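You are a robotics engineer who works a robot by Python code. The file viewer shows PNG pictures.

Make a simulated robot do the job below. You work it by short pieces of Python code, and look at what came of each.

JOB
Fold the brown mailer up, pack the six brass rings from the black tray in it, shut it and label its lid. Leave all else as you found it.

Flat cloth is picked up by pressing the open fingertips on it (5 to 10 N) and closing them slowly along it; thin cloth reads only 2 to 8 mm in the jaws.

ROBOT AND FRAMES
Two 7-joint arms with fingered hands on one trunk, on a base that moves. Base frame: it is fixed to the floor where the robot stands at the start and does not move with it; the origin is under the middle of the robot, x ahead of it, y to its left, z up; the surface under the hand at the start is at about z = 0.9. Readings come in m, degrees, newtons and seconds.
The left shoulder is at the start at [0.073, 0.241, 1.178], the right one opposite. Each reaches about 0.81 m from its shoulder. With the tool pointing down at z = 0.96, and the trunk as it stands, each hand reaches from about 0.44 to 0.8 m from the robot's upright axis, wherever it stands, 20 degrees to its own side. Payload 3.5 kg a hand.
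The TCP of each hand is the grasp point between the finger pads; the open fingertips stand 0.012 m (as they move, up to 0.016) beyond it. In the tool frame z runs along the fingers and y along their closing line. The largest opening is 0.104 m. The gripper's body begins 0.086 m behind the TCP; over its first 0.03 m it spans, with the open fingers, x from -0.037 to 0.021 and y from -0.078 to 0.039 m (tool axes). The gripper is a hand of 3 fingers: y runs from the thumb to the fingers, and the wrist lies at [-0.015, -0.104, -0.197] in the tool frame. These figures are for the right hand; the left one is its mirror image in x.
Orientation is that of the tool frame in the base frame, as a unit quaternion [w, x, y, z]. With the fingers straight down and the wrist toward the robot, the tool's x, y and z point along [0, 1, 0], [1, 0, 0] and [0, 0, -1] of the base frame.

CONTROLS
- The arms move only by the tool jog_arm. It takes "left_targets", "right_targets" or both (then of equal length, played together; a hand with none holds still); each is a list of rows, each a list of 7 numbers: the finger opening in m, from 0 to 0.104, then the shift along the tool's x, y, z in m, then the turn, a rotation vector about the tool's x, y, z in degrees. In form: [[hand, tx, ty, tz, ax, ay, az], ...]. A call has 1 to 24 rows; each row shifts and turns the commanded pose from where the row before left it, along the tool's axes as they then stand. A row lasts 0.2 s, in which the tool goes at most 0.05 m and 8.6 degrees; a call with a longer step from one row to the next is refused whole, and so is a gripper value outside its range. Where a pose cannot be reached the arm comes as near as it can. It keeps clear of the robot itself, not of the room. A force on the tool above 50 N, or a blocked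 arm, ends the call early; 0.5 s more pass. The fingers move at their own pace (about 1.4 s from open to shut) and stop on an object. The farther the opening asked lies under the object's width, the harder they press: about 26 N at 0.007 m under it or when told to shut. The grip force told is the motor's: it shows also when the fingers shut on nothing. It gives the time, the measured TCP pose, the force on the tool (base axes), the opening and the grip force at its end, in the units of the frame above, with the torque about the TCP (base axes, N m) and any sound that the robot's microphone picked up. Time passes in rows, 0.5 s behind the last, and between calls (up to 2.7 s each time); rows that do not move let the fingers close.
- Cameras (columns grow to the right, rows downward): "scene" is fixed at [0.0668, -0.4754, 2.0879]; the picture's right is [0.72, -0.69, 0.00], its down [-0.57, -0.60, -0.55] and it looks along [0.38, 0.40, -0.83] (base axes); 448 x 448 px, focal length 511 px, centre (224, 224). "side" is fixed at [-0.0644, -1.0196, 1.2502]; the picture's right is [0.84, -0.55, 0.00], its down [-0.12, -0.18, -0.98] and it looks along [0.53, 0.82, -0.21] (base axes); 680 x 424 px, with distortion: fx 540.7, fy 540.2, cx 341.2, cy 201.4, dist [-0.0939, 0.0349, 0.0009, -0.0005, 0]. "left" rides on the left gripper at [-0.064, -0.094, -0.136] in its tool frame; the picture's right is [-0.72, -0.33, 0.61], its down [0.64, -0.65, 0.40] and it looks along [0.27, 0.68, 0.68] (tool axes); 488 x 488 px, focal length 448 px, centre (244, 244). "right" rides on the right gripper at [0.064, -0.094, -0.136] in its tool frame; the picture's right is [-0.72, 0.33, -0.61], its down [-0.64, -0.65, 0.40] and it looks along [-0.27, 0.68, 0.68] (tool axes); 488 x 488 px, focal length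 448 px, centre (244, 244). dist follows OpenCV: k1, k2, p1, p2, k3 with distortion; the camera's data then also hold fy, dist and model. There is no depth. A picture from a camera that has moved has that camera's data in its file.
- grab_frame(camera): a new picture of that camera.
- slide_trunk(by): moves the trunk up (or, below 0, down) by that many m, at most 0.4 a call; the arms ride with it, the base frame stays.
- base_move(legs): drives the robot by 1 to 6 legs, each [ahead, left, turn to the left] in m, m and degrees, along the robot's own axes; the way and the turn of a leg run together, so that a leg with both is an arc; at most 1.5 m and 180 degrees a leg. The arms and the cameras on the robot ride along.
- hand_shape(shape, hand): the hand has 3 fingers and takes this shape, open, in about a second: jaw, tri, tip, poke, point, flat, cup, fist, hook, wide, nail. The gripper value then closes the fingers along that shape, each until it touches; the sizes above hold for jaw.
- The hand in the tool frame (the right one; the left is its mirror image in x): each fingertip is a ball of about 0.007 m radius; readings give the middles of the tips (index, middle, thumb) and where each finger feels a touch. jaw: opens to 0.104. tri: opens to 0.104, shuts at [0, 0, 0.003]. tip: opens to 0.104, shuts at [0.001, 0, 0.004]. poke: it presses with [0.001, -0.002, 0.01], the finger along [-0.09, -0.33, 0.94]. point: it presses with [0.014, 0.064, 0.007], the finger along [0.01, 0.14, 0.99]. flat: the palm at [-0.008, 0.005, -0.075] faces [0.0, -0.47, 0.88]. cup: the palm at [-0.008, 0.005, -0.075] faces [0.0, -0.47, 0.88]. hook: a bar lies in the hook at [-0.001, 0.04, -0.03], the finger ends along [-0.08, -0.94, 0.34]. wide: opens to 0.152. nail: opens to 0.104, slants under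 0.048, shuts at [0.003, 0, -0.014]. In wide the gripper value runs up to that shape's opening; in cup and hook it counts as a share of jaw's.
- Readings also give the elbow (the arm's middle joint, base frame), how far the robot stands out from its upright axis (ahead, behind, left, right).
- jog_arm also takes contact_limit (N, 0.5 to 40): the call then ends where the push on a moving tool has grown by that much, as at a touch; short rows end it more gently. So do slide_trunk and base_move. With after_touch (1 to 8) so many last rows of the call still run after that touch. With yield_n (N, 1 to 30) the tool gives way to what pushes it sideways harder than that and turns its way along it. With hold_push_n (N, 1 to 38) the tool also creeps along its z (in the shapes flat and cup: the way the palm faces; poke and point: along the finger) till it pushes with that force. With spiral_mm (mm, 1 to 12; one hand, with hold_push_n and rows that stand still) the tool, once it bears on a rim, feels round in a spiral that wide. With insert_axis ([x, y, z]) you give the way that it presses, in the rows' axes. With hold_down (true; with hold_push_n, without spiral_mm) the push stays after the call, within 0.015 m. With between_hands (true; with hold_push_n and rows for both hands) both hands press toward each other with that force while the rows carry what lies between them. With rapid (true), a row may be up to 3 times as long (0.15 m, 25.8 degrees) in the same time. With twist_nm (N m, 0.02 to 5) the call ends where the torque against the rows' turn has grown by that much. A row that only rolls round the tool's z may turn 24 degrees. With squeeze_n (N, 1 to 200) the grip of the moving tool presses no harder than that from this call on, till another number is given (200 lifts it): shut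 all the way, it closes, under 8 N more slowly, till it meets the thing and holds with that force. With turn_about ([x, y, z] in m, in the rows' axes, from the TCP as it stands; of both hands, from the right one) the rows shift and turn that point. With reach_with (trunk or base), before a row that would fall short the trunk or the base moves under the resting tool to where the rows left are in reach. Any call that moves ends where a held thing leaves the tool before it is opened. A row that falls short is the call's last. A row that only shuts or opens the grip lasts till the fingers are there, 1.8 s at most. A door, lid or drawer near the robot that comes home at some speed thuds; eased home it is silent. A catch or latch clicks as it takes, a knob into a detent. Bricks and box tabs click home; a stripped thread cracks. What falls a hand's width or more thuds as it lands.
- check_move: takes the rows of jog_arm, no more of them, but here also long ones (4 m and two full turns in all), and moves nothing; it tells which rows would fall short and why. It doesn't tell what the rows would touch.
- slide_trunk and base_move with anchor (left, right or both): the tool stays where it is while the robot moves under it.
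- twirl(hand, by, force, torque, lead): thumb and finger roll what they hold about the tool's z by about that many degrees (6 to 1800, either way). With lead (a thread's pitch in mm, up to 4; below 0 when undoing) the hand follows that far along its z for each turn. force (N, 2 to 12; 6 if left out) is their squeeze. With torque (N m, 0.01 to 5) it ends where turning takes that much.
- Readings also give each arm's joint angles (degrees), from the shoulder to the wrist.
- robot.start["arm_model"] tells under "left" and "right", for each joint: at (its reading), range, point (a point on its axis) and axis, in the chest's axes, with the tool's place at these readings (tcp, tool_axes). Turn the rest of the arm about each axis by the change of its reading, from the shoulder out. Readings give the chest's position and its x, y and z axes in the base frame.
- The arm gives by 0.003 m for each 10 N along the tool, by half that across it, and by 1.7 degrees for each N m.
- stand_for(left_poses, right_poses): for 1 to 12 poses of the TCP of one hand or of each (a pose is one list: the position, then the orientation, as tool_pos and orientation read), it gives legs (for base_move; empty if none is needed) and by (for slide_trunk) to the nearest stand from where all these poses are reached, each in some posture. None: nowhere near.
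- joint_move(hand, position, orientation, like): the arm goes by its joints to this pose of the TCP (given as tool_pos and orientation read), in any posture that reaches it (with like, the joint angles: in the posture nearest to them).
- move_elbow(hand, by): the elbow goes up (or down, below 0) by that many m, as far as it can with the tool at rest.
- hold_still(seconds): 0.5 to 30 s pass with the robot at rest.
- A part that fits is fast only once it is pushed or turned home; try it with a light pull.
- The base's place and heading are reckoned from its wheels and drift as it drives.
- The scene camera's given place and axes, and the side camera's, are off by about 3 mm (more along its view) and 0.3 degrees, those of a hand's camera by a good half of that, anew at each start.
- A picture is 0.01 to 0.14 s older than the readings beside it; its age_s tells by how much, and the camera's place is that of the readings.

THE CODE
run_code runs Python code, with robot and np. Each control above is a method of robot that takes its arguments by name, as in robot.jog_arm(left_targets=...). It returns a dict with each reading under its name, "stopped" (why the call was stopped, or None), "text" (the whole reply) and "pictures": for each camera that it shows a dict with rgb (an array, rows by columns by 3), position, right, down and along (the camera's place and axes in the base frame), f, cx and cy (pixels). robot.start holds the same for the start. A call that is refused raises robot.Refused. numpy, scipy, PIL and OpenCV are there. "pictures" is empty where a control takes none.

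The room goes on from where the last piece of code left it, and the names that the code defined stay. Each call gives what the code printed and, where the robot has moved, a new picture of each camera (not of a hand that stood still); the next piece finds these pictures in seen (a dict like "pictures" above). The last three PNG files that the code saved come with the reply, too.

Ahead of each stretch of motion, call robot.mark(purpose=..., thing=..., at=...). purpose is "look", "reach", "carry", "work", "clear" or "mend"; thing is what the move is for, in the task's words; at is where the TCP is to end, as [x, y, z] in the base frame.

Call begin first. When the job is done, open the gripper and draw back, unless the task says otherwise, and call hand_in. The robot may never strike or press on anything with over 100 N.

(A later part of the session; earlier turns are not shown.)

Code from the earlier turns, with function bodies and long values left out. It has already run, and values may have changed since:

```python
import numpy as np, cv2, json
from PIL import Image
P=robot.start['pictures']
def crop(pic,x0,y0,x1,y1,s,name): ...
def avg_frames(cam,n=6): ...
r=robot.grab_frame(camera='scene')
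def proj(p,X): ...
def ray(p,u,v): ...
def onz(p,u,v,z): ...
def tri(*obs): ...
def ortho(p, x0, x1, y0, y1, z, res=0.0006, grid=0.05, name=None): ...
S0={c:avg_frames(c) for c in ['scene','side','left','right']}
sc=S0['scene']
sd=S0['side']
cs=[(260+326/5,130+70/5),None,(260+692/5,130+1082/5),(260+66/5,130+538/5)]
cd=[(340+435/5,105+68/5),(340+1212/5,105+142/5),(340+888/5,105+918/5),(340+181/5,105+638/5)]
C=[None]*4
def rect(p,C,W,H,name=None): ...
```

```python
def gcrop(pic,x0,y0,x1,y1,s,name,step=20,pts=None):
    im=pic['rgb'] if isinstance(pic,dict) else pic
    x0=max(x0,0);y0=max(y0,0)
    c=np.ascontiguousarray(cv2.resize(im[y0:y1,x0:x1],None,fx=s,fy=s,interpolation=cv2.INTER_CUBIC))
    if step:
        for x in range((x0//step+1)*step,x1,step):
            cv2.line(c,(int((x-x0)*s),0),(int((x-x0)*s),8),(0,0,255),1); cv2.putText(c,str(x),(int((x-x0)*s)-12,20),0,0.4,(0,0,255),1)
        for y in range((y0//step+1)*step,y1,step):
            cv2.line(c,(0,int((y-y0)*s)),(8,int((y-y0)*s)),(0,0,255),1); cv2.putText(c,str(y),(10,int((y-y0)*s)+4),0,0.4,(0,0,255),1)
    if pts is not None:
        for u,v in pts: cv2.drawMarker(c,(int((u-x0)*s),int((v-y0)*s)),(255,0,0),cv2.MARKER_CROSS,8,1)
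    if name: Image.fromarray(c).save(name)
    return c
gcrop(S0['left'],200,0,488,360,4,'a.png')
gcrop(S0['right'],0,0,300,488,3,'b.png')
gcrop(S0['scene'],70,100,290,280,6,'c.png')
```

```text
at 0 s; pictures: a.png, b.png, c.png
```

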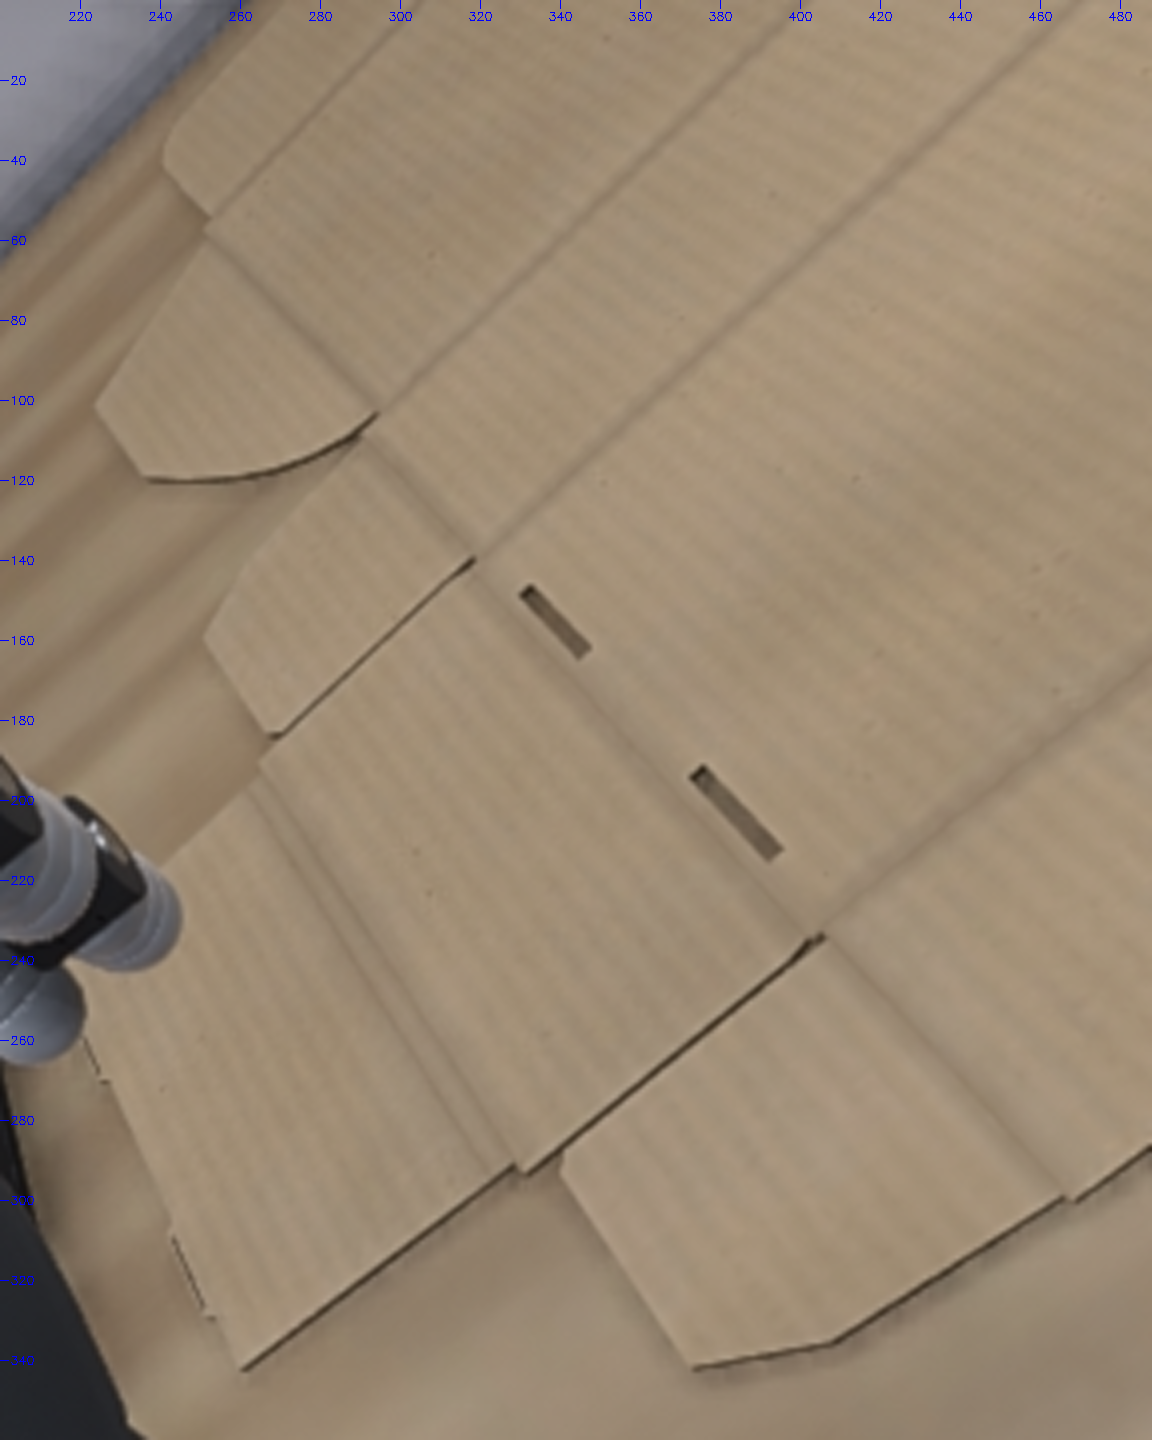

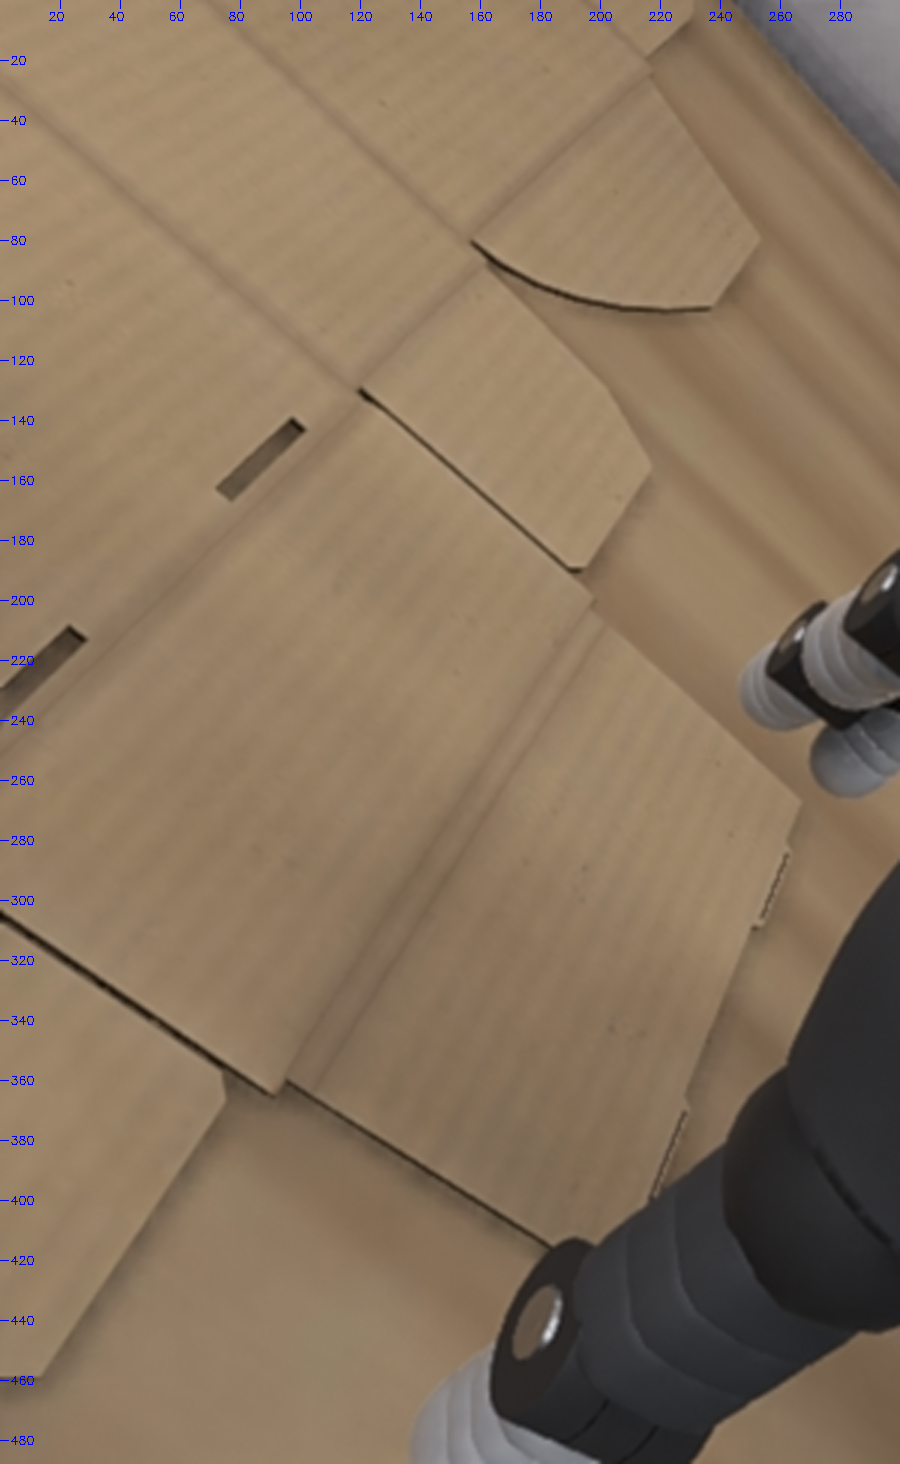

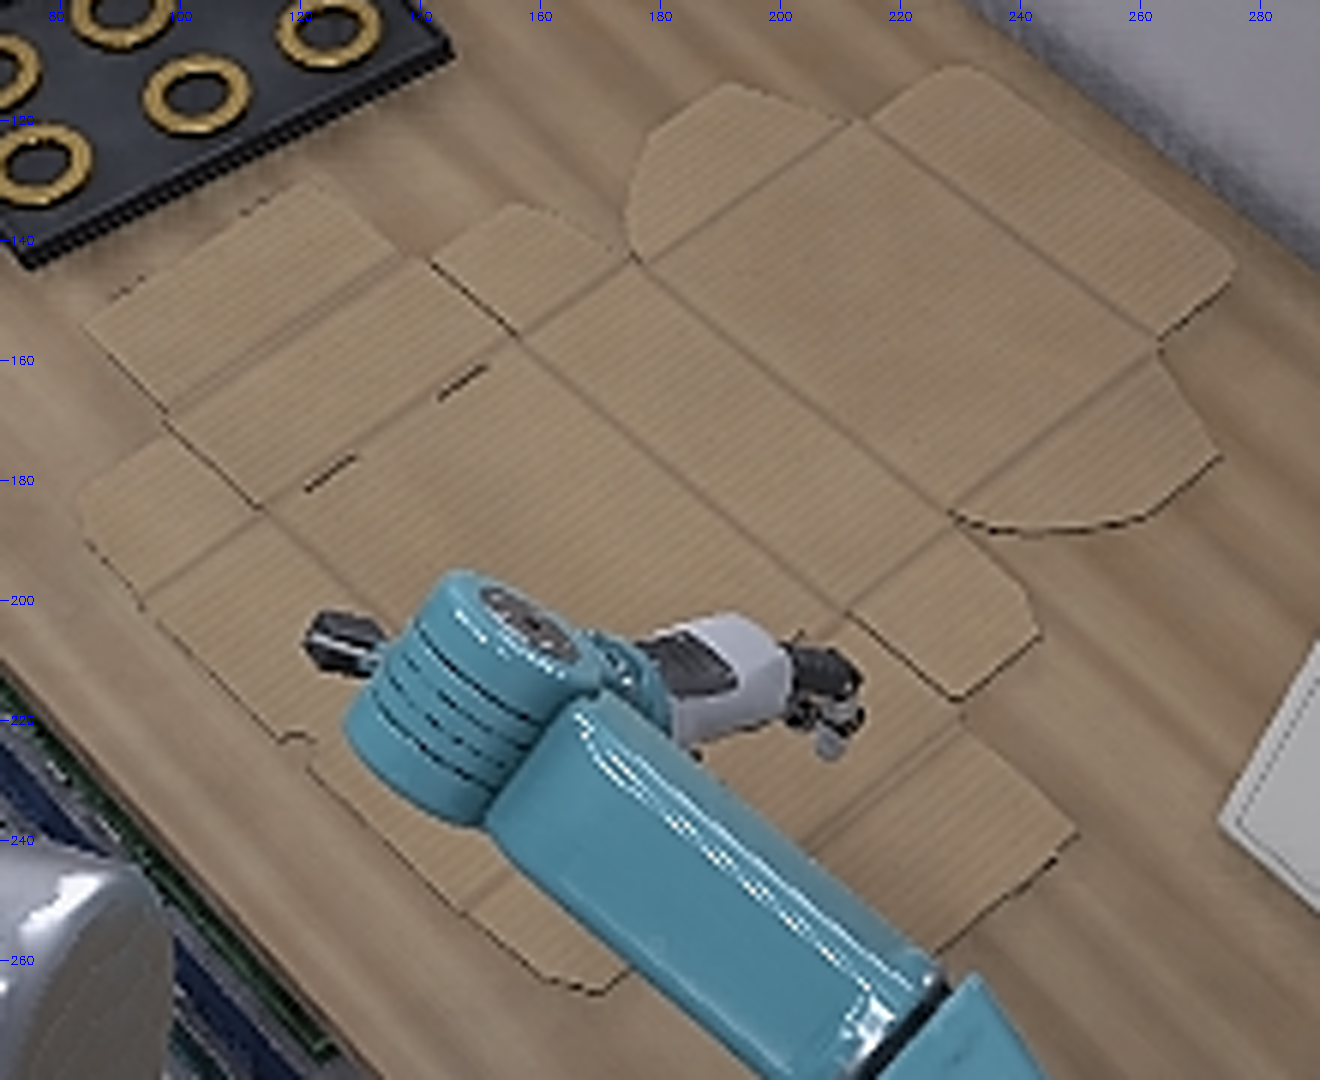

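```python
from scipy.optimize import least_squares
from scipy.spatial.transform import Rotation as Rot
cv_={'left':(200,0,4),'right':(0,0,3),'scene':(70,100,6),'side':(180,150,6)}
obs={'left':dict(BL=(475,560),FL=(822,937),LoF=(525,1172),LoB=(260,765),LiF=(243,1369),eFL=(693,1366),fwL=(1072,1199),hL=(377,413),dLn=(148,479),dLf=(95,405),tL=(205,230)),
'right':dict(BR=(358,390),RoB=(596,601),RoF=(274,1095),RiB=(802,802),hR=(470,241),dRn=(711,307),dRf=(761,238),tR=(654,75),eBR=(652,466),eFR=(40,1378)),
'scene':dict(BL=(520,338),FL=(262,509),LoF=(163,422),LiF=(84,328),hL=(643,264),dLn=(648,134),dLf=(728,83),tL=(853,122),BR=(845,611),RoB=(965,716),RiB=(1079,833),hR=(948,511),dRn=(1145,517),dRf=(1222,457),tR=(1158,348),eBR=(1042,636),eFR=(600,993),eFL=(76,497),fwL=(143,609)),
'side':dict(RiB=(1015,494),LiF=(158,293),eBR=(1024,427),BR=(830,408),hR=(962,384),eFR=(430,527),eFL=(83,353),RoF=(570,505))}
names=sorted({n for c in obs for n in obs[c] if sum(n in obs[d] for d in obs)>=2})
cams=list(obs)
def uvof(c,n):
    x0,y0,s=cv_[c];u,v=obs[c][n];return x0+u/s,y0+v/s
X0=np.array([tri(*[(S0[c],*uvof(c,n)) for c in cams if n in obs[c]])[0] for n in names])
def adj(p,d):
    q=dict(p);R=Rot.from_rotvec(d[3:]).as_matrix()
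    q['position']=p['position']+d[:3]
    for k in('right','down','along'):q[k]=R@p[k]
    return q
def res(v):
    D=v[:24].reshape(4,6);X=v[24:].reshape(-1,3);r=[]
    for c,d in zip(cams,D):
        q=adj(S0[c],d)
        for n in obs[c]:
            if n in names: r+=list((proj(q,X[names.index(n)])-uvof(c,n))/0.4)
        k=1 if c in('scene','side') else 0.6
        r+=list(d[:3]/(0.003*k))+list(d[3:]/np.radians(0.3*k))
    zs=[X[names.index(n),2] for n in('BL','FL','BR')]
    r+=[(zs[0]-zs[1])/0.0002,(zs[0]-zs[2])/0.0002]
    return np.array(r)
so=least_squares(res,np.r_[np.zeros(24),X0.ravel()],loss='soft_l1')
D=so.x[:24].reshape(4,6);X=so.x[24:].reshape(-1,3)
np.set_printoptions(precision=4,suppress=True,linewidth=150)
for c,d in zip(cams,D):print(c,d[:3],np.degrees(d[3:]))
for n,x,x0 in zip(names,X,X0):print(n,x,x0)
print(np.abs(so.fun).max())
CADJ=dict(zip(cams,D))
```

```text
left [-0.0005 -0.0003  0.0007] [-0.0467 -0.0642 -0.0425]
right [ 0.0004  0.0006 -0.0006] [ 0.114   0.0343 -0.0317]
scene [-0.0003 -0.0014  0.    ] [-0.2997 -0.0266  0.0346]
side [ 0.0006  0.0006 -0.0001] [-0.1458  0.0915 -0.0263]
BL [0.6331 0.4104 0.8981] [0.6307 0.4132 0.9033]
BR [0.6375 0.1688 0.8981] [0.6371 0.1705 0.9033]
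FL [0.4701 0.4091 0.8981] [0.4664 0.4111 0.9097]
LiF [0.4783 0.5745 0.8949] [0.4764 0.5738 0.9019]
LoF [0.4696 0.4897 0.899 ] [0.4648 0.4891 0.9102]
RiB [0.6292 0.0048 0.9008] [0.6274 0.0071 0.9053]
RoB [0.6363 0.0864 0.8993] [0.6307 0.0883 0.9089]
RoF [0.4743 0.085  0.9016] [0.4727 0.0847 0.9055]
dLf [0.8306 0.4721 0.9004] [0.8282 0.475  0.904 ]
dLn [0.7733 0.4716 0.9   ] [0.7709 0.4747 0.9045]
dRf [0.8374 0.1114 0.9002] [0.8322 0.1128 0.906 ]
dRn [0.782  0.1105 0.8991] [0.7771 0.1123 0.906 ]
eBR [0.6955 0.0954 0.8996] [0.6933 0.097  0.9039]
eFL [0.4125 0.4831 0.8939] [0.4101 0.4858 0.8987]
eFR [0.4162 0.0908 0.9002] [0.4158 0.0931 0.9055]
fwL [0.3965 0.4072 0.8917] [0.3929 0.4083 0.9035]
hL [0.7107 0.4032 0.8995] [0.7078 0.4065 0.9048]
hR [0.7161 0.1782 0.8983] [0.7144 0.1803 0.9027]
tL [0.8596 0.4038 0.9008] [0.857  0.407  0.9043]
tR [0.8624 0.1789 0.9015] [0.8588 0.181  0.9071]
3.4303948084917124
at 0 s; pictures: none, as the robot has not moved
```

```python
sc=adj(S0['scene'],CADJ['scene']); sd=adj(S0['side'],CADJ['side'])
ortho(sc,0.25,1.0,-0.6,0.95,0.9,0.0011,grid=0.1,name='a.png')
gcrop(sc,0,0,448,448,3,'b.png',step=40)
gcrop(sd,0,0,680,424,2,'c.png',step=40)

AM=robot.start['arm_model']
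def q2R(q): return Rot.from_quat([q[1],q[2],q[3],q[0]]).as_matrix()
def R2q(R):
    x,y,z,w=Rot.from_matrix(R).as_quat(); return [float(w),float(x),float(y),float(z)]
def rodr(a,t):
    K=np.array([[0,-a[2],a[1]],[a[2],0,-a[0]],[-a[1],a[0],0]]); return np.eye(3)+np.sin(t)*K+(1-np.cos(t))*K@K
ARM={}
for h in('left','right'):
    m=AM[h]; ax=np.array(m['axis'],float); ax/=np.linalg.norm(ax,axis=1)[:,None]
    Rt=Rot.from_matrix(np.array(m['tool_axes']).T).as_matrix()
    ARM[h]=dict(at=np.array(m['at']),ax=ax,pt=np.array(m['point']),tcp=np.array(m['tcp']),Rt=Rt,rng=np.array(m['range']))
def fk(h,q,chest):
    A=ARM[h]; cp,cR=chest; R=cR.copy(); t=cp.copy(); pts=[];axs=[]
    for i in range(7):
        pts.append(R@A['pt'][i]+t); axs.append(R@A['ax'][i])
        Ri=rodr(A['ax'][i],np.radians(q[i]-A['at'][i]))
        t=t+R@(A['pt'][i]-Ri@A['pt'][i]); R=R@Ri
    return R@A['tcp']+t,R@A['Rt'],np.array(pts),np.array(axs)
def chest_of(r): return np.array(r['chest position']),Rot.from_matrix(np.array(r['chest axes']).T).as_matrix()
ch0=chest_of(robot.start)
for h in('left','right'):
    p,R,pts,axs=fk(h,robot.start[h+'_joint angles'],ch0); print(h,p,R2q(R)); print(pts); print('j7 axis in tool',R.T@axs[6],'wrist',R.T@(pts[5]-p),R.T@(pts[6]-p))
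```

```text
left [0.3463 0.4751 1.0983] [3.0413347326771248e-05, 0.7073774687236675, 0.7068359009484062, -0.00035347924997116494]
[[0.0736 0.1736 1.1782]
 [0.0736 0.2406 1.1782]
 [0.0679 0.3231 1.1415]
 [0.0732 0.5255 1.075 ]
 [0.1333 0.5327 1.1464]
 [0.2419 0.4904 1.2956]
 [0.275  0.4903 1.2516]]
j7 axis in tool [-0.     -0.6018 -0.7986] wrist [ 0.015  -0.1045 -0.1973] [ 0.0151 -0.0714 -0.1533]
right [0.4672 0.072  1.023 ] [-0.00013962659187702155, 0.7067403887183317, 0.7074724668105005, -0.0008438979449079823]
[[ 0.0736 -0.1734  1.1782]
 [ 0.0736 -0.2404  1.1782]
 [ 0.1636 -0.241   1.1689]
 [ 0.3745 -0.2146  1.1537]
 [ 0.3901 -0.1245  1.174 ]
 [ 0.3631  0.0571  1.2204]
 [ 0.3961  0.057   1.1765]]
j7 axis in tool [0.0001 0.6018 0.7987] wrist [-0.015  -0.1044 -0.1972] [-0.0151 -0.0714 -0.1534]
at 0 s; pictures: a.png, b.png, c.png
```

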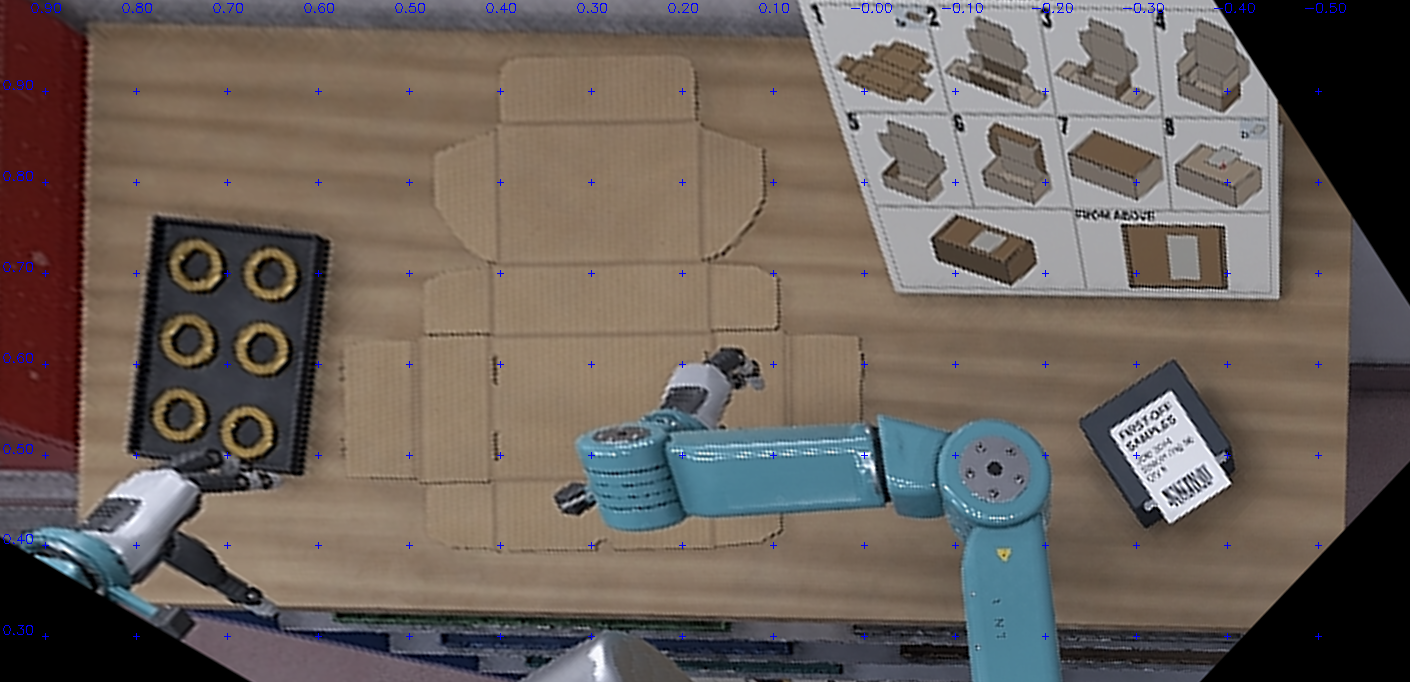

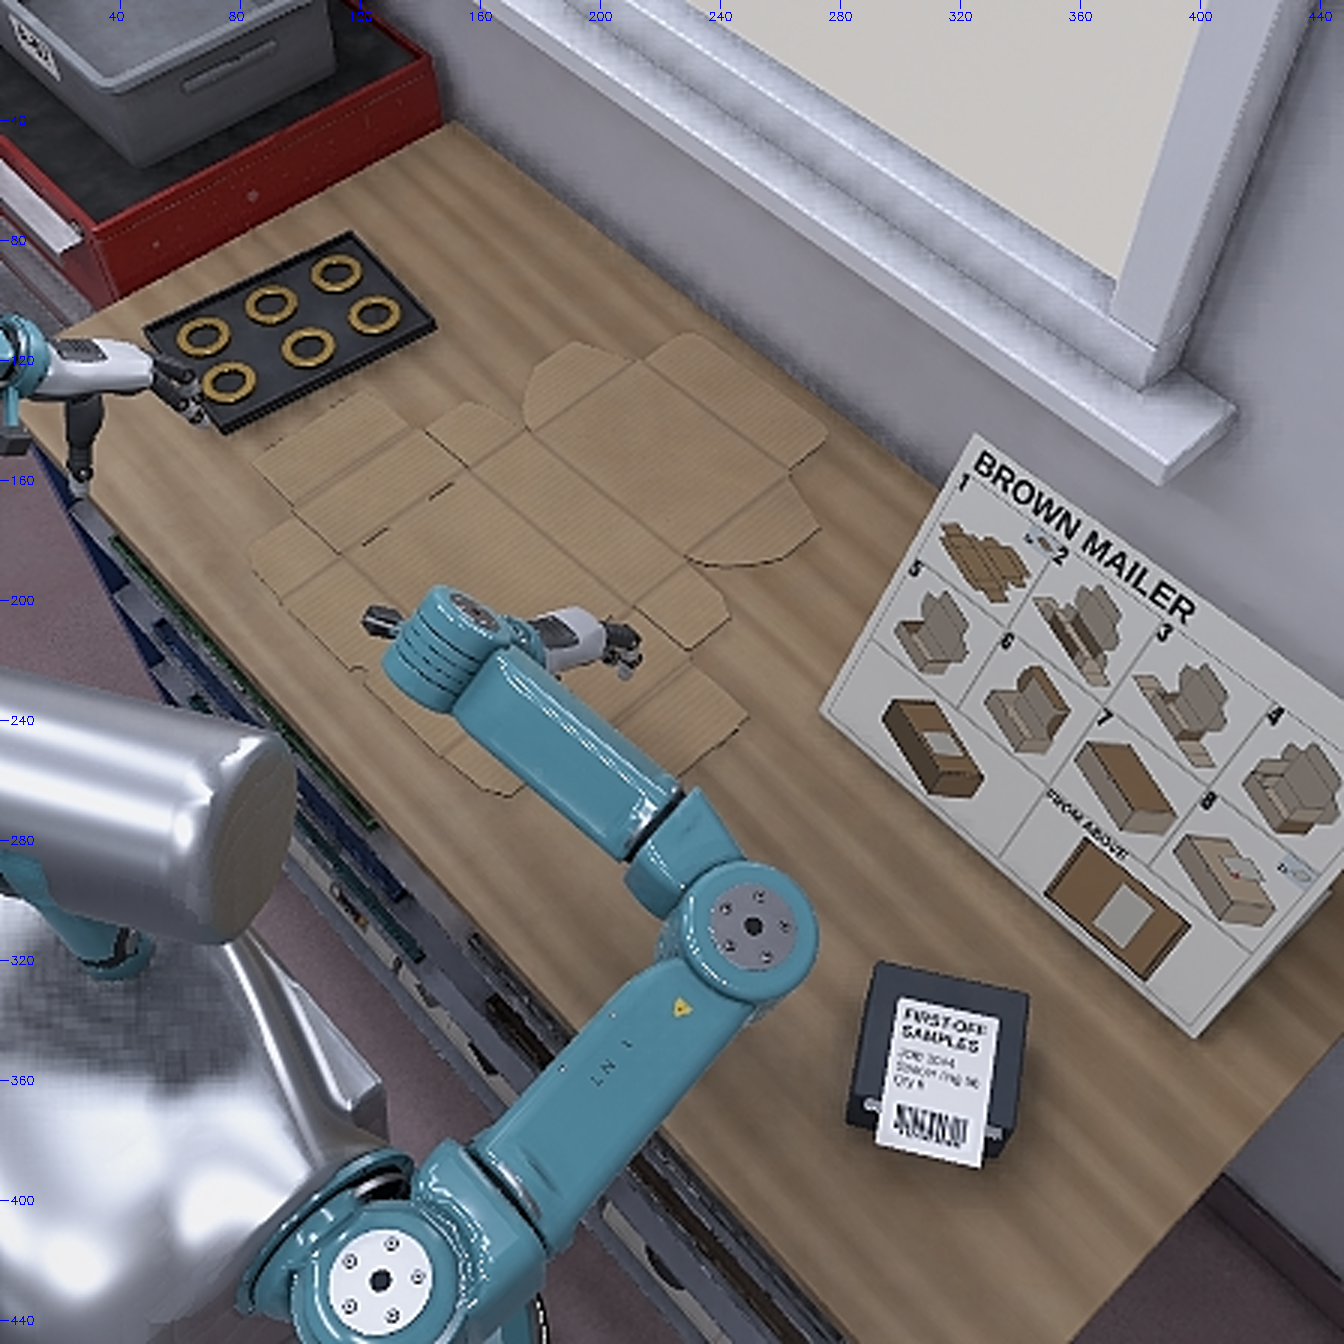

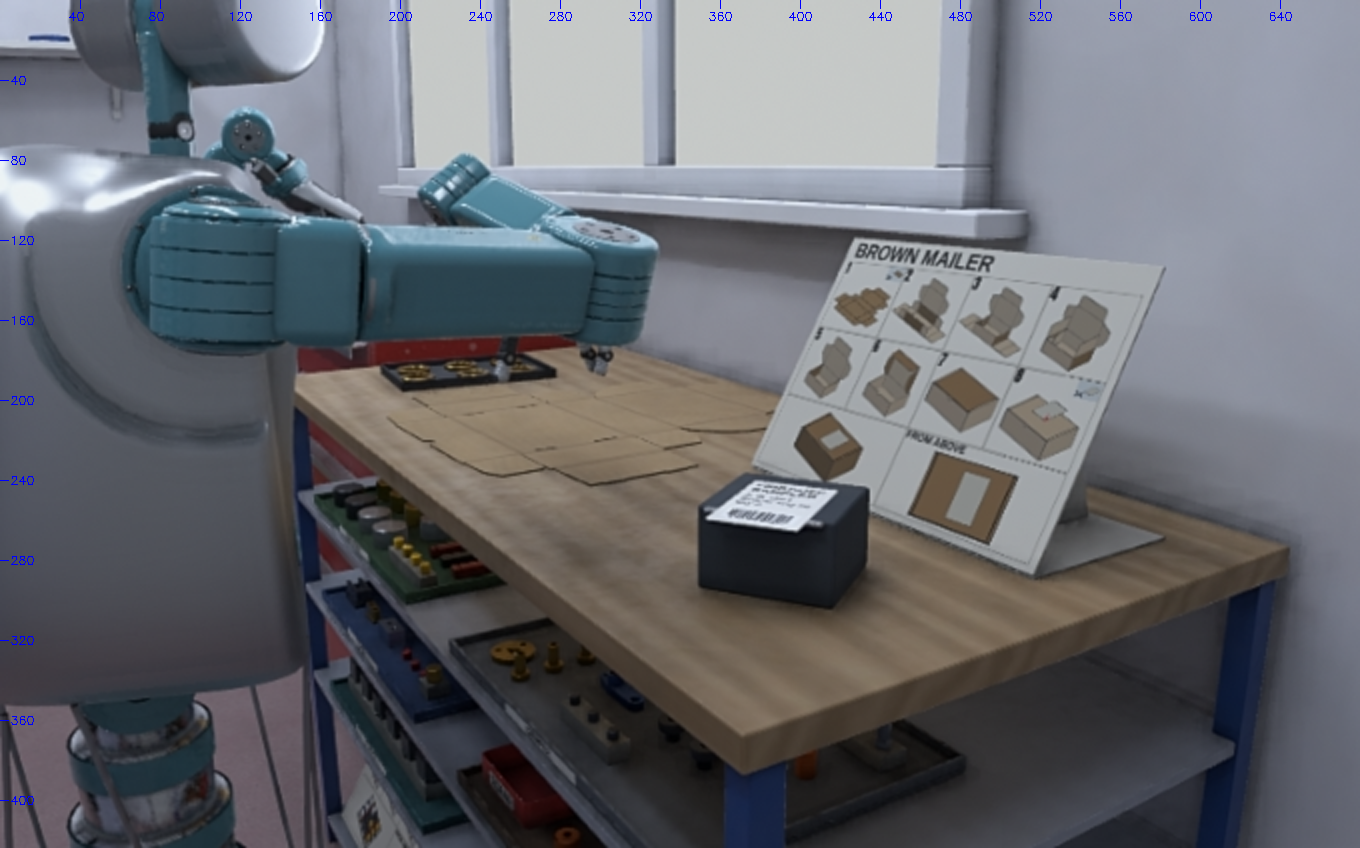

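```python
def Rz(d): return Rot.from_euler('z',d,degrees=True).as_matrix()
def Rx(d): return Rot.from_euler('x',d,degrees=True).as_matrix()
def Ry(d): return Rot.from_euler('y',d,degrees=True).as_matrix()
RD=np.array([[0,1,0],[1,0,0],[0,0,-1.]])   # columns: tool x,y,z ; fingers down, wrist toward robot
def ori(yaw=0,pitch=0,roll=0):
    # yaw about base z (tool y heading); pitch>0: fingers point toward tool +y (hand flatter); roll about tool y
    return Rz(yaw)@RD@Rx(-pitch)@Ry(roll)
def ik(h,p,R,chest,q0,iters=60,center=0.0):
    A=ARM[h]; lo,hi=A['rng'][:,0]+1,A['rng'][:,1]-1; q=np.array(q0,float); mid=(lo+hi)/2; half=(hi-lo)/2
    for it in range(iters):
        pp,RR,pts,axs=fk(h,q,chest)
        e=np.r_[p-pp,0.3*Rot.from_matrix(R@RR.T).as_rotvec()]
        J=np.vstack([np.cross(axs,pp-pts).T,0.3*axs.T])
        Jp=J.T@np.linalg.inv(J@J.T+1e-4*np.eye(6))
        dq=Jp@e
        if center and it<iters-8:
            s=(q-mid)/half
            dq+=(np.eye(7)-Jp@J)@(-center*s**5)
        dq=np.degrees(dq); m=np.abs(dq).max()
        if m>15:dq*=15/m
        q=np.clip(q+dq,lo,hi)
        if not center and np.linalg.norm(e)<1e-4:break
    pp,RR,pts,axs=fk(h,q,chest)
    err=np.linalg.norm(np.r_[p-pp,0.3*Rot.from_matrix(R@RR.T).as_rotvec()])
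    return q,err,np.min(np.minimum(q-A['rng'][:,0],A['rng'][:,1]-q)),pts
keys={'L hold y-20':('left',[0.55,0.35,0.91],ori(-20)),'L hold y-45':('left',[0.55,0.35,0.91],ori(-45)),'L hold y-90':('left',[0.55,0.35,0.91],ori(-90)),
'L side':('left',[0.55,0.56,0.91],ori(-90)),'L ring':('left',[0.52,0.70,0.92],ori(0)),
'R front':('right',[0.41,0.24,0.91],ori(0)),'R front20':('right',[0.41,0.24,0.91],ori(20)),'R front up':('right',[0.50,0.24,0.98],ori(0)),'R side':('right',[0.55,0.02,0.91],ori(90)),'R side in':('right',[0.55,0.22,0.98],ori(90)),
'R back':('right',[0.71,0.19,0.91],ori(90)),'R back flat':('right',[0.72,0.2,0.97],ori(90,45)),'R far':('right',[0.82,0.25,0.91],ori(0)),'R top':('right',[0.5,0.25,1.14],ori(0))}
for dz in(0,0.1,0.2,0.3):
  print('dz',dz)
  ch=(ch0[0]+[0,0.29,dz],ch0[1])
  for k,(h,p,R) in keys.items():
    q,e,m,pts=ik(h,np.array(p),R,ch,robot.start[h+'_joint angles'],100,0.3)
    print('  %-12s err %.3f margin %.0f'%(k,e,m),np.round(q).astype(int),'elbow',np.round(pts[3],2))
print(robot.stand_for(left_poses=[list(p)+R2q(R) for h,p,R in keys.values() if h=='left'],right_poses=[list(p)+R2q(R) for h,p,R in keys.values() if h=='right']))
```

```text
dz 0
  L hold y-20  err 0.096 margin 1 [-65 146  60 104  55 -48  78] elbow [0.33 0.68 1.24]
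  L hold y-45  err 0.071 margin 1 [-65 146  58  97  77 -30  36] elbow [0.33 0.68 1.24]
  L hold y-90  err 0.128 margin 1 [-65 146  59  77 144 -44 -65] elbow [0.33 0.68 1.24]
  L side       err 0.000 margin 32 [ 75  45 -61  67 105 -83 -73] elbow [0.29 0.72 1.1 ]
  L ring       err 0.000 margin 37 [ 44  73 -37 107  59 -61  30] elbow [0.15 0.81 1.1 ]
  R front      err 0.000 margin 14 [ 107   20 -114  130 -132   84  -62] elbow [ 0.36 -0.03  1.21]
  R front20    err 0.000 margin 12 [  97   31 -104  132 -139   77  -90] elbow [ 0.35 -0.08  1.16]
  R front up   err 0.000 margin 31 [ 112   24 -105  113 -120   78  -84] elbow [ 0.36 -0.05  1.24]
  R side       err 0.470 margin 1 [  76   32  -48   48  -87   91 -171] elbow [ 0.33 -0.09  1.09]
  R side in    err 0.297 margin 1 [  82   20  -57   68  -88   83 -171] elbow [ 0.36 -0.03  1.11]
  R back       err 0.530 margin 1 [  91   -2  -61    3  -81   79 -171] elbow [0.37 0.08 1.15]
  R back flat  err 0.584 margin 1 [  85    6  -28    5  -68   92 -171] elbow [0.37 0.03 1.13]
  R far        err 0.105 margin 16 [  89   -7 -100   18 -106   47 -144] elbow [0.36 0.11 1.13]
  R top        err 0.000 margin 31 [130  22 -96 104 -97  84 -97] elbow [ 0.32 -0.04  1.33]
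dz 0.1
  L hold y-20  err 0.000 margin 47 [ 58  24 -67  93  29 -67  44] elbow [0.3  0.63 1.1 ]
  L hold y-45  err 0.000 margin 49 [ 57  26 -62  88  49 -58   8] elbow [0.3  0.64 1.1 ]
  L hold y-90  err 0.000 margin 41 [ 65  18 -61  62  86 -68 -60] elbow [0.33 0.6  1.13]
  L side       err 0.000 margin 36 [ 63  38 -54  57  97 -79 -84] elbow [0.29 0.7  1.15]
  L ring       err 0.000 margin 45 [ 26  61 -25  99  47 -55  25] elbow [0.15 0.79 1.13]
  R front      err 0.000 margin 15 [  91   18 -120  121 -149   82  -61] elbow [ 0.36 -0.02  1.23]
  R front20    err 0.000 margin 7 [  79   30 -107  123 -157   73  -92] elbow [ 0.33 -0.08  1.18]
  R front up   err 0.000 margin 28 [  99   22 -110  110 -136   75  -79] elbow [ 0.36 -0.04  1.27]
  R side       err 0.602 margin 1 [  77   20  -53   14  -85   83 -171] elbow [ 0.35 -0.03  1.18]
  R side in    err 0.346 margin 1 [  75   19  -63   62  -89   73 -171] elbow [ 0.35 -0.02  1.17]
  R back       err 0.560 margin 1 [  82   -2  -63    3  -80   73 -171] elbow [0.36 0.09 1.2 ]
  R back flat  err 0.113 margin 14 [  84   11 -133   18 -145  -81 -117] elbow [0.36 0.01 1.19]
  R far        err 0.140 margin 16 [  80   -6 -110   18 -103   38 -137] elbow [0.35 0.11 1.18]
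  R top        err 0.000 margin 33 [ 120   22 -102  111 -111   79  -88] elbow [ 0.35 -0.04  1.38]
dz 0.2
  L hold y-20  err 0.000 margin 40 [ 45  17 -60  78  19 -54  36] elbow [0.26 0.6  1.15]
  L hold y-45  err 0.000 margin 42 [ 48  19 -58  72  44 -47  -4] elbow [0.27 0.6  1.16]
  L hold y-90  err 0.000 margin 31 [ 59   8 -55  39  82 -63 -79] elbow [0.32 0.55 1.2 ]
  L side       err 0.000 margin 26 [  59   22  -41   28   85  -77 -104] elbow [0.31 0.63 1.21]
  L ring       err 0.000 margin 59 [ 18  43 -15  85  38 -49  10] elbow [0.14 0.73 1.16]
  R front      err 0.000 margin 3 [  78   15 -124  105 -161   76  -60] elbow [ 0.35 -0.01  1.26]
  R front20    err 0.038 margin 1 [  70   26 -114  108 -163   63  -87] elbow [ 0.32 -0.06  1.23]
  R front up   err 0.000 margin 16 [  85   19 -114  100 -148   69  -77] elbow [ 0.36 -0.02  1.3 ]
  R side       err 0.607 margin 1 [  65   22  -54   23  -82   74 -171] elbow [ 0.32 -0.04  1.23]
  R side in    err 0.449 margin 1 [  70    8  -62   37  -89   68 -171] elbow [0.35 0.03 1.25]
  R back       err 0.592 margin 1 [  73   -3  -64    3  -79   67 -171] elbow [0.35 0.09 1.26]
  R back flat  err 0.147 margin 16 [  79   13 -131   24 -146  -74 -126] elbow [0.35 0.01 1.26]
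  R far        err 0.152 margin 17 [  77   -4 -130   22  -99   25 -123] elbow [0.35 0.09 1.25]
  R top        err 0.000 margin 32 [ 107   21 -107  112 -126   77  -81] elbow [ 0.36 -0.03  1.41]
dz 0.3
  L hold y-20  err 0.000 margin 31 [ 43   8 -62  50  15 -34  35] elbow [0.26 0.55 1.24]
  L hold y-45  err 0.000 margin 30 [ 47   7 -60  41  58 -29 -26] elbow [0.27 0.54 1.25]
  L hold y-90  err 0.044 margin 16 [ 54  -2 -48  18  80 -56 -97] elbow [0.3  0.5  1.28]
  L side       err 0.050 margin 17 [  53   16  -33   19   77  -71 -114] elbow [0.3  0.6  1.29]
  L ring       err 0.000 margin 54 [ 22  31 -14  60  39 -34  -8] elbow [0.16 0.68 1.23]
  R front      err 0.014 margin 1 [  70    6 -135   83 -163   63  -50] elbow [0.33 0.04 1.32]
  R front20    err 0.085 margin 1 [  66   16 -126   86 -163   51  -72] elbow [ 0.31 -0.01  1.3 ]
  R front up   err 0.000 margin 6 [  74   13 -117   82 -158   60  -73] elbow [0.34 0.   1.34]
  R side       err 0.635 margin 1 [  56   21  -53   23  -81   65 -171] elbow [ 0.3  -0.04  1.29]
  R side in    err 0.531 margin 1 [  63    4  -60   23  -86   60 -171] elbow [0.33 0.06 1.31]
  R back       err 0.630 margin 1 [  66   -3  -65    3  -78   63 -171] elbow [0.33 0.09 1.33]
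  R back flat  err 0.196 margin 16 [  71   10 -130   18 -147  -75 -130] elbow [0.33 0.02 1.32]
  R far        err 0.178 margin 1 [  72   -6 -146   18 -101   16 -105] elbow [0.33 0.1  1.33]
  R top        err 0.000 margin 24 [  94   19 -112  105 -140   73  -77] elbow [ 0.37 -0.02  1.44]
{'stopped': None, 'text': 'legs: None\nby: None', 'legs': None, 'by': None, 'pictures': {}}
at 0 s; pictures: scene, side
```

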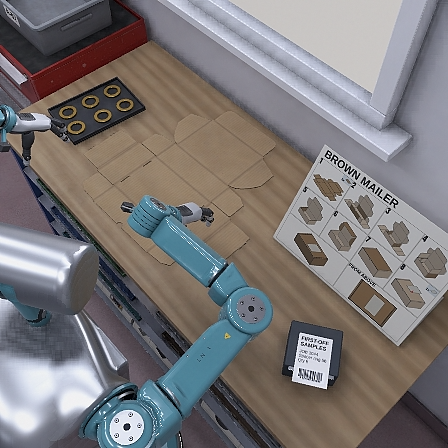

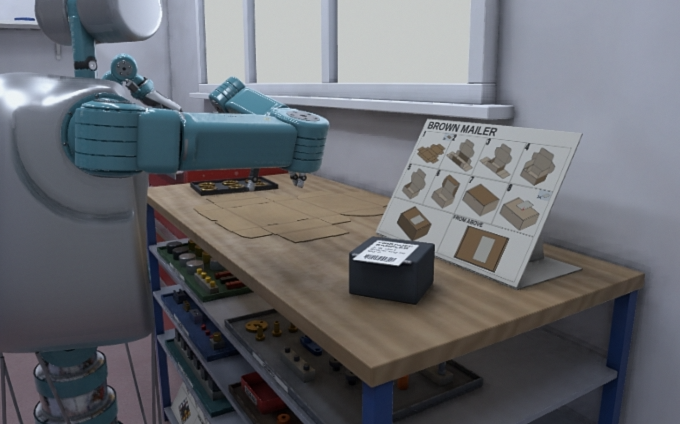

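```python
QN=[60,30,-60,90,50,-65,10]
def mir(p,R,y0=0.29):
    M=np.diag([1,-1,1.]); p=np.array(p,float); p[1]=2*y0-p[1]; return p,M@R@np.diag([-1,1,1.])
keys={'hold y20':([0.53,0.23,0.91],ori(20)),'hold y45':([0.55,0.23,0.91],ori(45)),'hold y90':([0.55,0.23,0.91],ori(90)),
'front':([0.41,0.21,0.91],ori(0)),'front20':([0.41,0.21,0.91],ori(20)),'front up':([0.52,0.21,0.98],ori(0)),'side':([0.55,0.02,0.91],ori(90)),'side in':([0.55,0.22,1.0],ori(90)),
'back90':([0.71,0.19,0.91],ori(90)),'back60':([0.71,0.19,0.91],ori(60)),'back45':([0.71,0.19,0.91],ori(45)),'back0':([0.75,0.14,0.91],ori(0)),'back90 tilt20':([0.71,0.19,0.91],Ry(-20)@ori(90)),'back90 tilt60':([0.6,0.19,0.98],Ry(-60)@ori(90)),'top':([0.5,0.25,1.14],ori(0))}
for dx,dz in((0,0),(0.04,0),(0.04,0.08)):
  print('dx',dx,'dz',dz)
  ch=(ch0[0]+[dx,0.29,dz],ch0[1])
  for k,(p,R) in keys.items():
    q,e,m,pts=ik('right',np.array(p),R,ch,QN,100,0.3)
    print('  %-14s err %.3f margin %.0f'%(k,e,m),np.round(q).astype(int),'elbow',np.round(pts[3],2))
for z in (1.0,1.3,1.6,1.8,2.0):
    r=robot.stand_for(right_poses=[[1.2,-0.24,z]+R2q(ori(0,53))]); print(z,r['text'].replace('\n',' '))
```

```text
dx 0 dz 0
  hold y20       err 0.000 margin 37 [ 79  31 -80 107  44 -73  57] elbow [ 0.33 -0.08  1.09]
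  hold y45       err 0.000 margin 48 [ 74  31 -70  96  60 -63  17] elbow [ 0.33 -0.08  1.08]
  hold y90       err 0.000 margin 42 [ 76  23 -65  72  93 -73 -49] elbow [ 0.34 -0.04  1.08]
  front          err 0.000 margin 11 [  93   31 -101  133   41  -93  105] elbow [ 0.35 -0.08  1.15]
  front20        err 0.000 margin 9 [ 81  39 -89 135  38 -83  76] elbow [ 0.31 -0.12  1.1 ]
  front up       err 0.000 margin 32 [101  30 -93 112  55 -83  85] elbow [ 0.35 -0.08  1.19]
  side           err 0.000 margin 32 [ 75  45 -61  68 105 -83 -73] elbow [ 0.29 -0.14  1.1 ]
  side in        err 0.000 margin 37 [ 87  26 -67  75 101 -78 -44] elbow [ 0.35 -0.06  1.13]
  back90         err 0.070 margin 16 [ 86   3 -54  18  87 -81 -82] elbow [0.37 0.06 1.13]
  back60         err 0.022 margin 1 [ 90  -3 -50   3  81 -64 -64] elbow [0.37 0.09 1.15]
  back45         err 0.000 margin 20 [ 85   3 -54  22  74 -59 -36] elbow [0.37 0.06 1.12]
  back0          err 0.000 margin 18 [ 87   1 -61  20  47 -53  21] elbow [0.37 0.07 1.13]
  back90 tilt20  err 0.008 margin 2 [  89   -2  -46    4   84  -66 -102] elbow [0.37 0.08 1.15]
  back90 tilt60  err 0.000 margin 33 [ 63  43 -61 111  39 -39 -41] elbow [ 0.27 -0.14  1.05]
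  top            err 0.000 margin 28 [127  22 -92 104  81 -87  82] elbow [ 0.33 -0.04  1.31]
dx 0.04 dz 0
  hold y20       err 0.000 margin 28 [ 80  33 -84 116  42 -76  65] elbow [ 0.37 -0.09  1.1 ]
  hold y45       err 0.000 margin 37 [ 74  35 -72 107  56 -64  25] elbow [ 0.36 -0.1   1.08]
  hold y90       err 0.000 margin 45 [ 74  29 -67  86  92 -70 -41] elbow [ 0.37 -0.07  1.08]
  front          err 0.000 margin 4 [  96   28 -106  140   42  -97  115] elbow [ 0.39 -0.07  1.16]
  front20        err 0.000 margin 2 [ 83  39 -93 142  35 -88  84] elbow [ 0.36 -0.12  1.11]
  front up       err 0.000 margin 23 [104  31 -96 121  55 -85  93] elbow [ 0.39 -0.08  1.2 ]
  side           err 0.000 margin 35 [ 70  52 -59  82 106 -80 -68] elbow [ 0.3  -0.17  1.09]
  side in        err 0.000 margin 40 [ 86  31 -68  88 100 -75 -37] elbow [ 0.38 -0.08  1.13]
  back90         err 0.033 margin 21 [ 85   6 -54  23  89 -81 -79] elbow [0.41 0.04 1.12]
  back60         err 0.000 margin 35 [ 81  12 -57  41  81 -66 -42] elbow [0.4  0.01 1.1 ]
  back45         err 0.000 margin 41 [ 79  18 -61  55  71 -60 -16] elbow [ 0.4  -0.02  1.09]
  back0          err 0.000 margin 39 [ 81  16 -66  55  43 -64  38] elbow [ 0.4  -0.01  1.1 ]
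  back90 tilt20  err 0.000 margin 39 [ 77  16 -55  50  84 -65 -76] elbow [ 0.39 -0.01  1.08]
  back90 tilt60  err 0.000 margin 23 [ 60  47 -61 121  33 -42 -34] elbow [ 0.3  -0.15  1.05]
  top            err 0.000 margin 27 [130  23 -92 112  84 -88  89] elbow [ 0.36 -0.04  1.33]
dx 0.04 dz 0.08
  hold y20       err 0.000 margin 34 [ 60  31 -74 110  28 -74  56] elbow [ 0.33 -0.08  1.09]
  hold y45       err 0.000 margin 43 [ 59  32 -67 101  47 -60  18] elbow [ 0.33 -0.09  1.09]
  hold y90       err 0.000 margin 49 [ 65  26 -65  80  86 -66 -49] elbow [ 0.35 -0.06  1.11]
  front          err 0.000 margin 11 [  40   29  -71  133    4 -104   74] elbow [ 0.27 -0.07  1.03]
  front20        err 0.000 margin 9 [ 49  38 -77 135  15 -86  65] elbow [ 0.28 -0.12  1.07]
  front up       err 0.000 margin 25 [ 86  31 -93 119  39 -87  90] elbow [ 0.38 -0.08  1.2 ]
  side           err 0.000 margin 39 [ 59  47 -55  75 100 -76 -75] elbow [ 0.3  -0.16  1.13]
  side in        err 0.000 margin 44 [ 75  31 -67  87  93 -71 -41] elbow [ 0.37 -0.08  1.16]
  back90         err 0.047 margin 21 [ 78   5 -55  23  88 -75 -84] elbow [0.4  0.05 1.17]
  back60         err 0.000 margin 23 [ 76   5 -51  25  78 -59 -56] elbow [0.4  0.05 1.16]
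  back45         err 0.000 margin 36 [ 71  13 -58  46  69 -53 -24] elbow [0.39 0.01 1.13]
  back0          err 0.000 margin 35 [ 73  12 -63  45  37 -55  36] elbow [0.39 0.01 1.14]
  back90 tilt20  err 0.000 margin 34 [ 71  11 -51  38  82 -60 -88] elbow [0.39 0.01 1.13]
  back90 tilt60  err 0.000 margin 30 [ 50  45 -63 114  22 -32 -33] elbow [ 0.28 -0.14  1.09]
  top            err 0.000 margin 25 [121  23 -97 119  72 -86  97] elbow [ 0.38 -0.04  1.36]
1.0 legs: [[0.6, -0.75, 0.0], [0.0, 0.0, 90.0]] by: 0.0
1.3 legs: [[0.675, -0.75, 0.0], [0.0, 0.0, 90.0]] by: 0.0
1.6 legs: [[0.675, -0.75, 0.0], [0.0, 0.0, 90.0]] by: 0.4
1.8 legs: [[0.675, -0.75, 0.0], [0.0, 0.0, 90.0]] by: 0.4
2.0 legs: None by: None
at 0 s; pictures: scene, side
```

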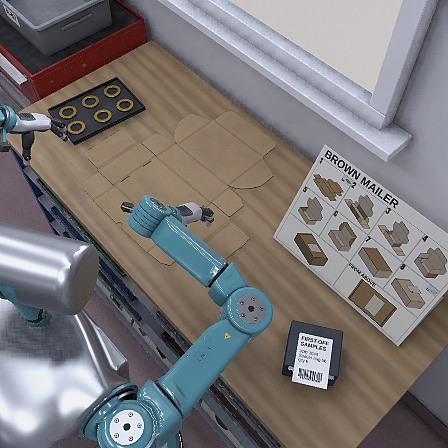

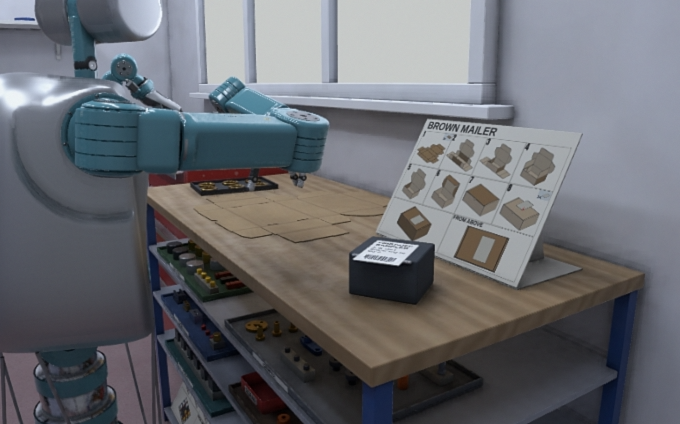

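```python
ST={'r':robot.start}
def upd(r,show=True,keys=None):
    ST['r']=r
    if show:
        print('t',r.get('time_s'),'stopped',r.get('stopped'))
        for h in('left','right'):
            print(' ',h,r[h+'_tool_pos'],'F',r[h+'_wrist_force'],'w',r[h+'_gripper_width'],r[h+'_finger_force'],'q',np.round(r[h+'_joint angles']).astype(int).tolist())
        extra={k:v for k,v in r.items() if k not in robot.start and k not in('pictures',)}
        if extra: print('  extra',extra)
    return r
robot.mark(purpose='reach',thing='brown mailer',at=[0.467,0.362,1.023])
r=upd(robot.base_move(legs=[[0.005,0.29,0]]))
print(r['text'])
```

```text
t 2.3 stopped None
  left [0.3555, 0.7511, 1.0982] F [-1.2, 0.0, 0.6] w 0.1036 0.1 q [0, 66, 57, 124, 81, -106, 14]
  right [0.4725, 0.3467, 1.0228] F [-0.2, 0.3, -0.6] w 0.1035 0.0 q [93, 0, -76, 100, -132, 106, -92]
time_s: 2.3
left_tool_pos: [0.3555, 0.7511, 1.0982]
left_orientation: [0.0, 0.71, 0.704, 0.0]
left_wrist_force: [-1.2, 0.0, 0.6]
left_torque: [-0.03, 0.02, 0.01]
left_gripper_width: 0.1036
left_finger_force: 0.1
left_shape: jaw
left_fingertips: [[-0.0062, 0.0586, 0.0032], [0.0105, 0.0592, 0.004], [0.0002, -0.0587, 0.0023]]
left_joint angles: [-0.3, 65.7, 57.4, 124.1, 80.8, -106.5, 13.5]
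left_elbow: [0.0838, 0.8044, 1.0745]
right_tool_pos: [0.4725, 0.3467, 1.0228]
right_orientation: [0.0, 0.711, 0.703, 0.0]
right_wrist_force: [-0.2, 0.3, -0.6]
right_torque: [-0.01, -0.02, -0.03]
right_gripper_width: 0.1035
right_finger_force: 0.0
right_shape: jaw
right_fingertips: [[0.006, 0.0577, 0.0031], [-0.0102, 0.0584, 0.0041], [0.0, -0.0588, 0.0027]]
right_joint angles: [92.6, 0.4, -76.5, 100.0, -131.9, 106.4, -92.1]
right_elbow: [0.3755, 0.0587, 1.1524]
trunk travel left (down, up): [-0.275, 0.479]
robot x, y, heading: [0.0016, 0.2765, -0.7]
stands out: [0.543, 0.24, 0.589, 0.298]
chest position: [0.058, 0.2785, 1.1809]
chest axes: [[0.9889, -0.0101, -0.1483], [0.0101, 0.9999, -0.0005], [0.1483, -0.001, 0.9889]]
at 2 s; pictures: scene, right, left, side
```

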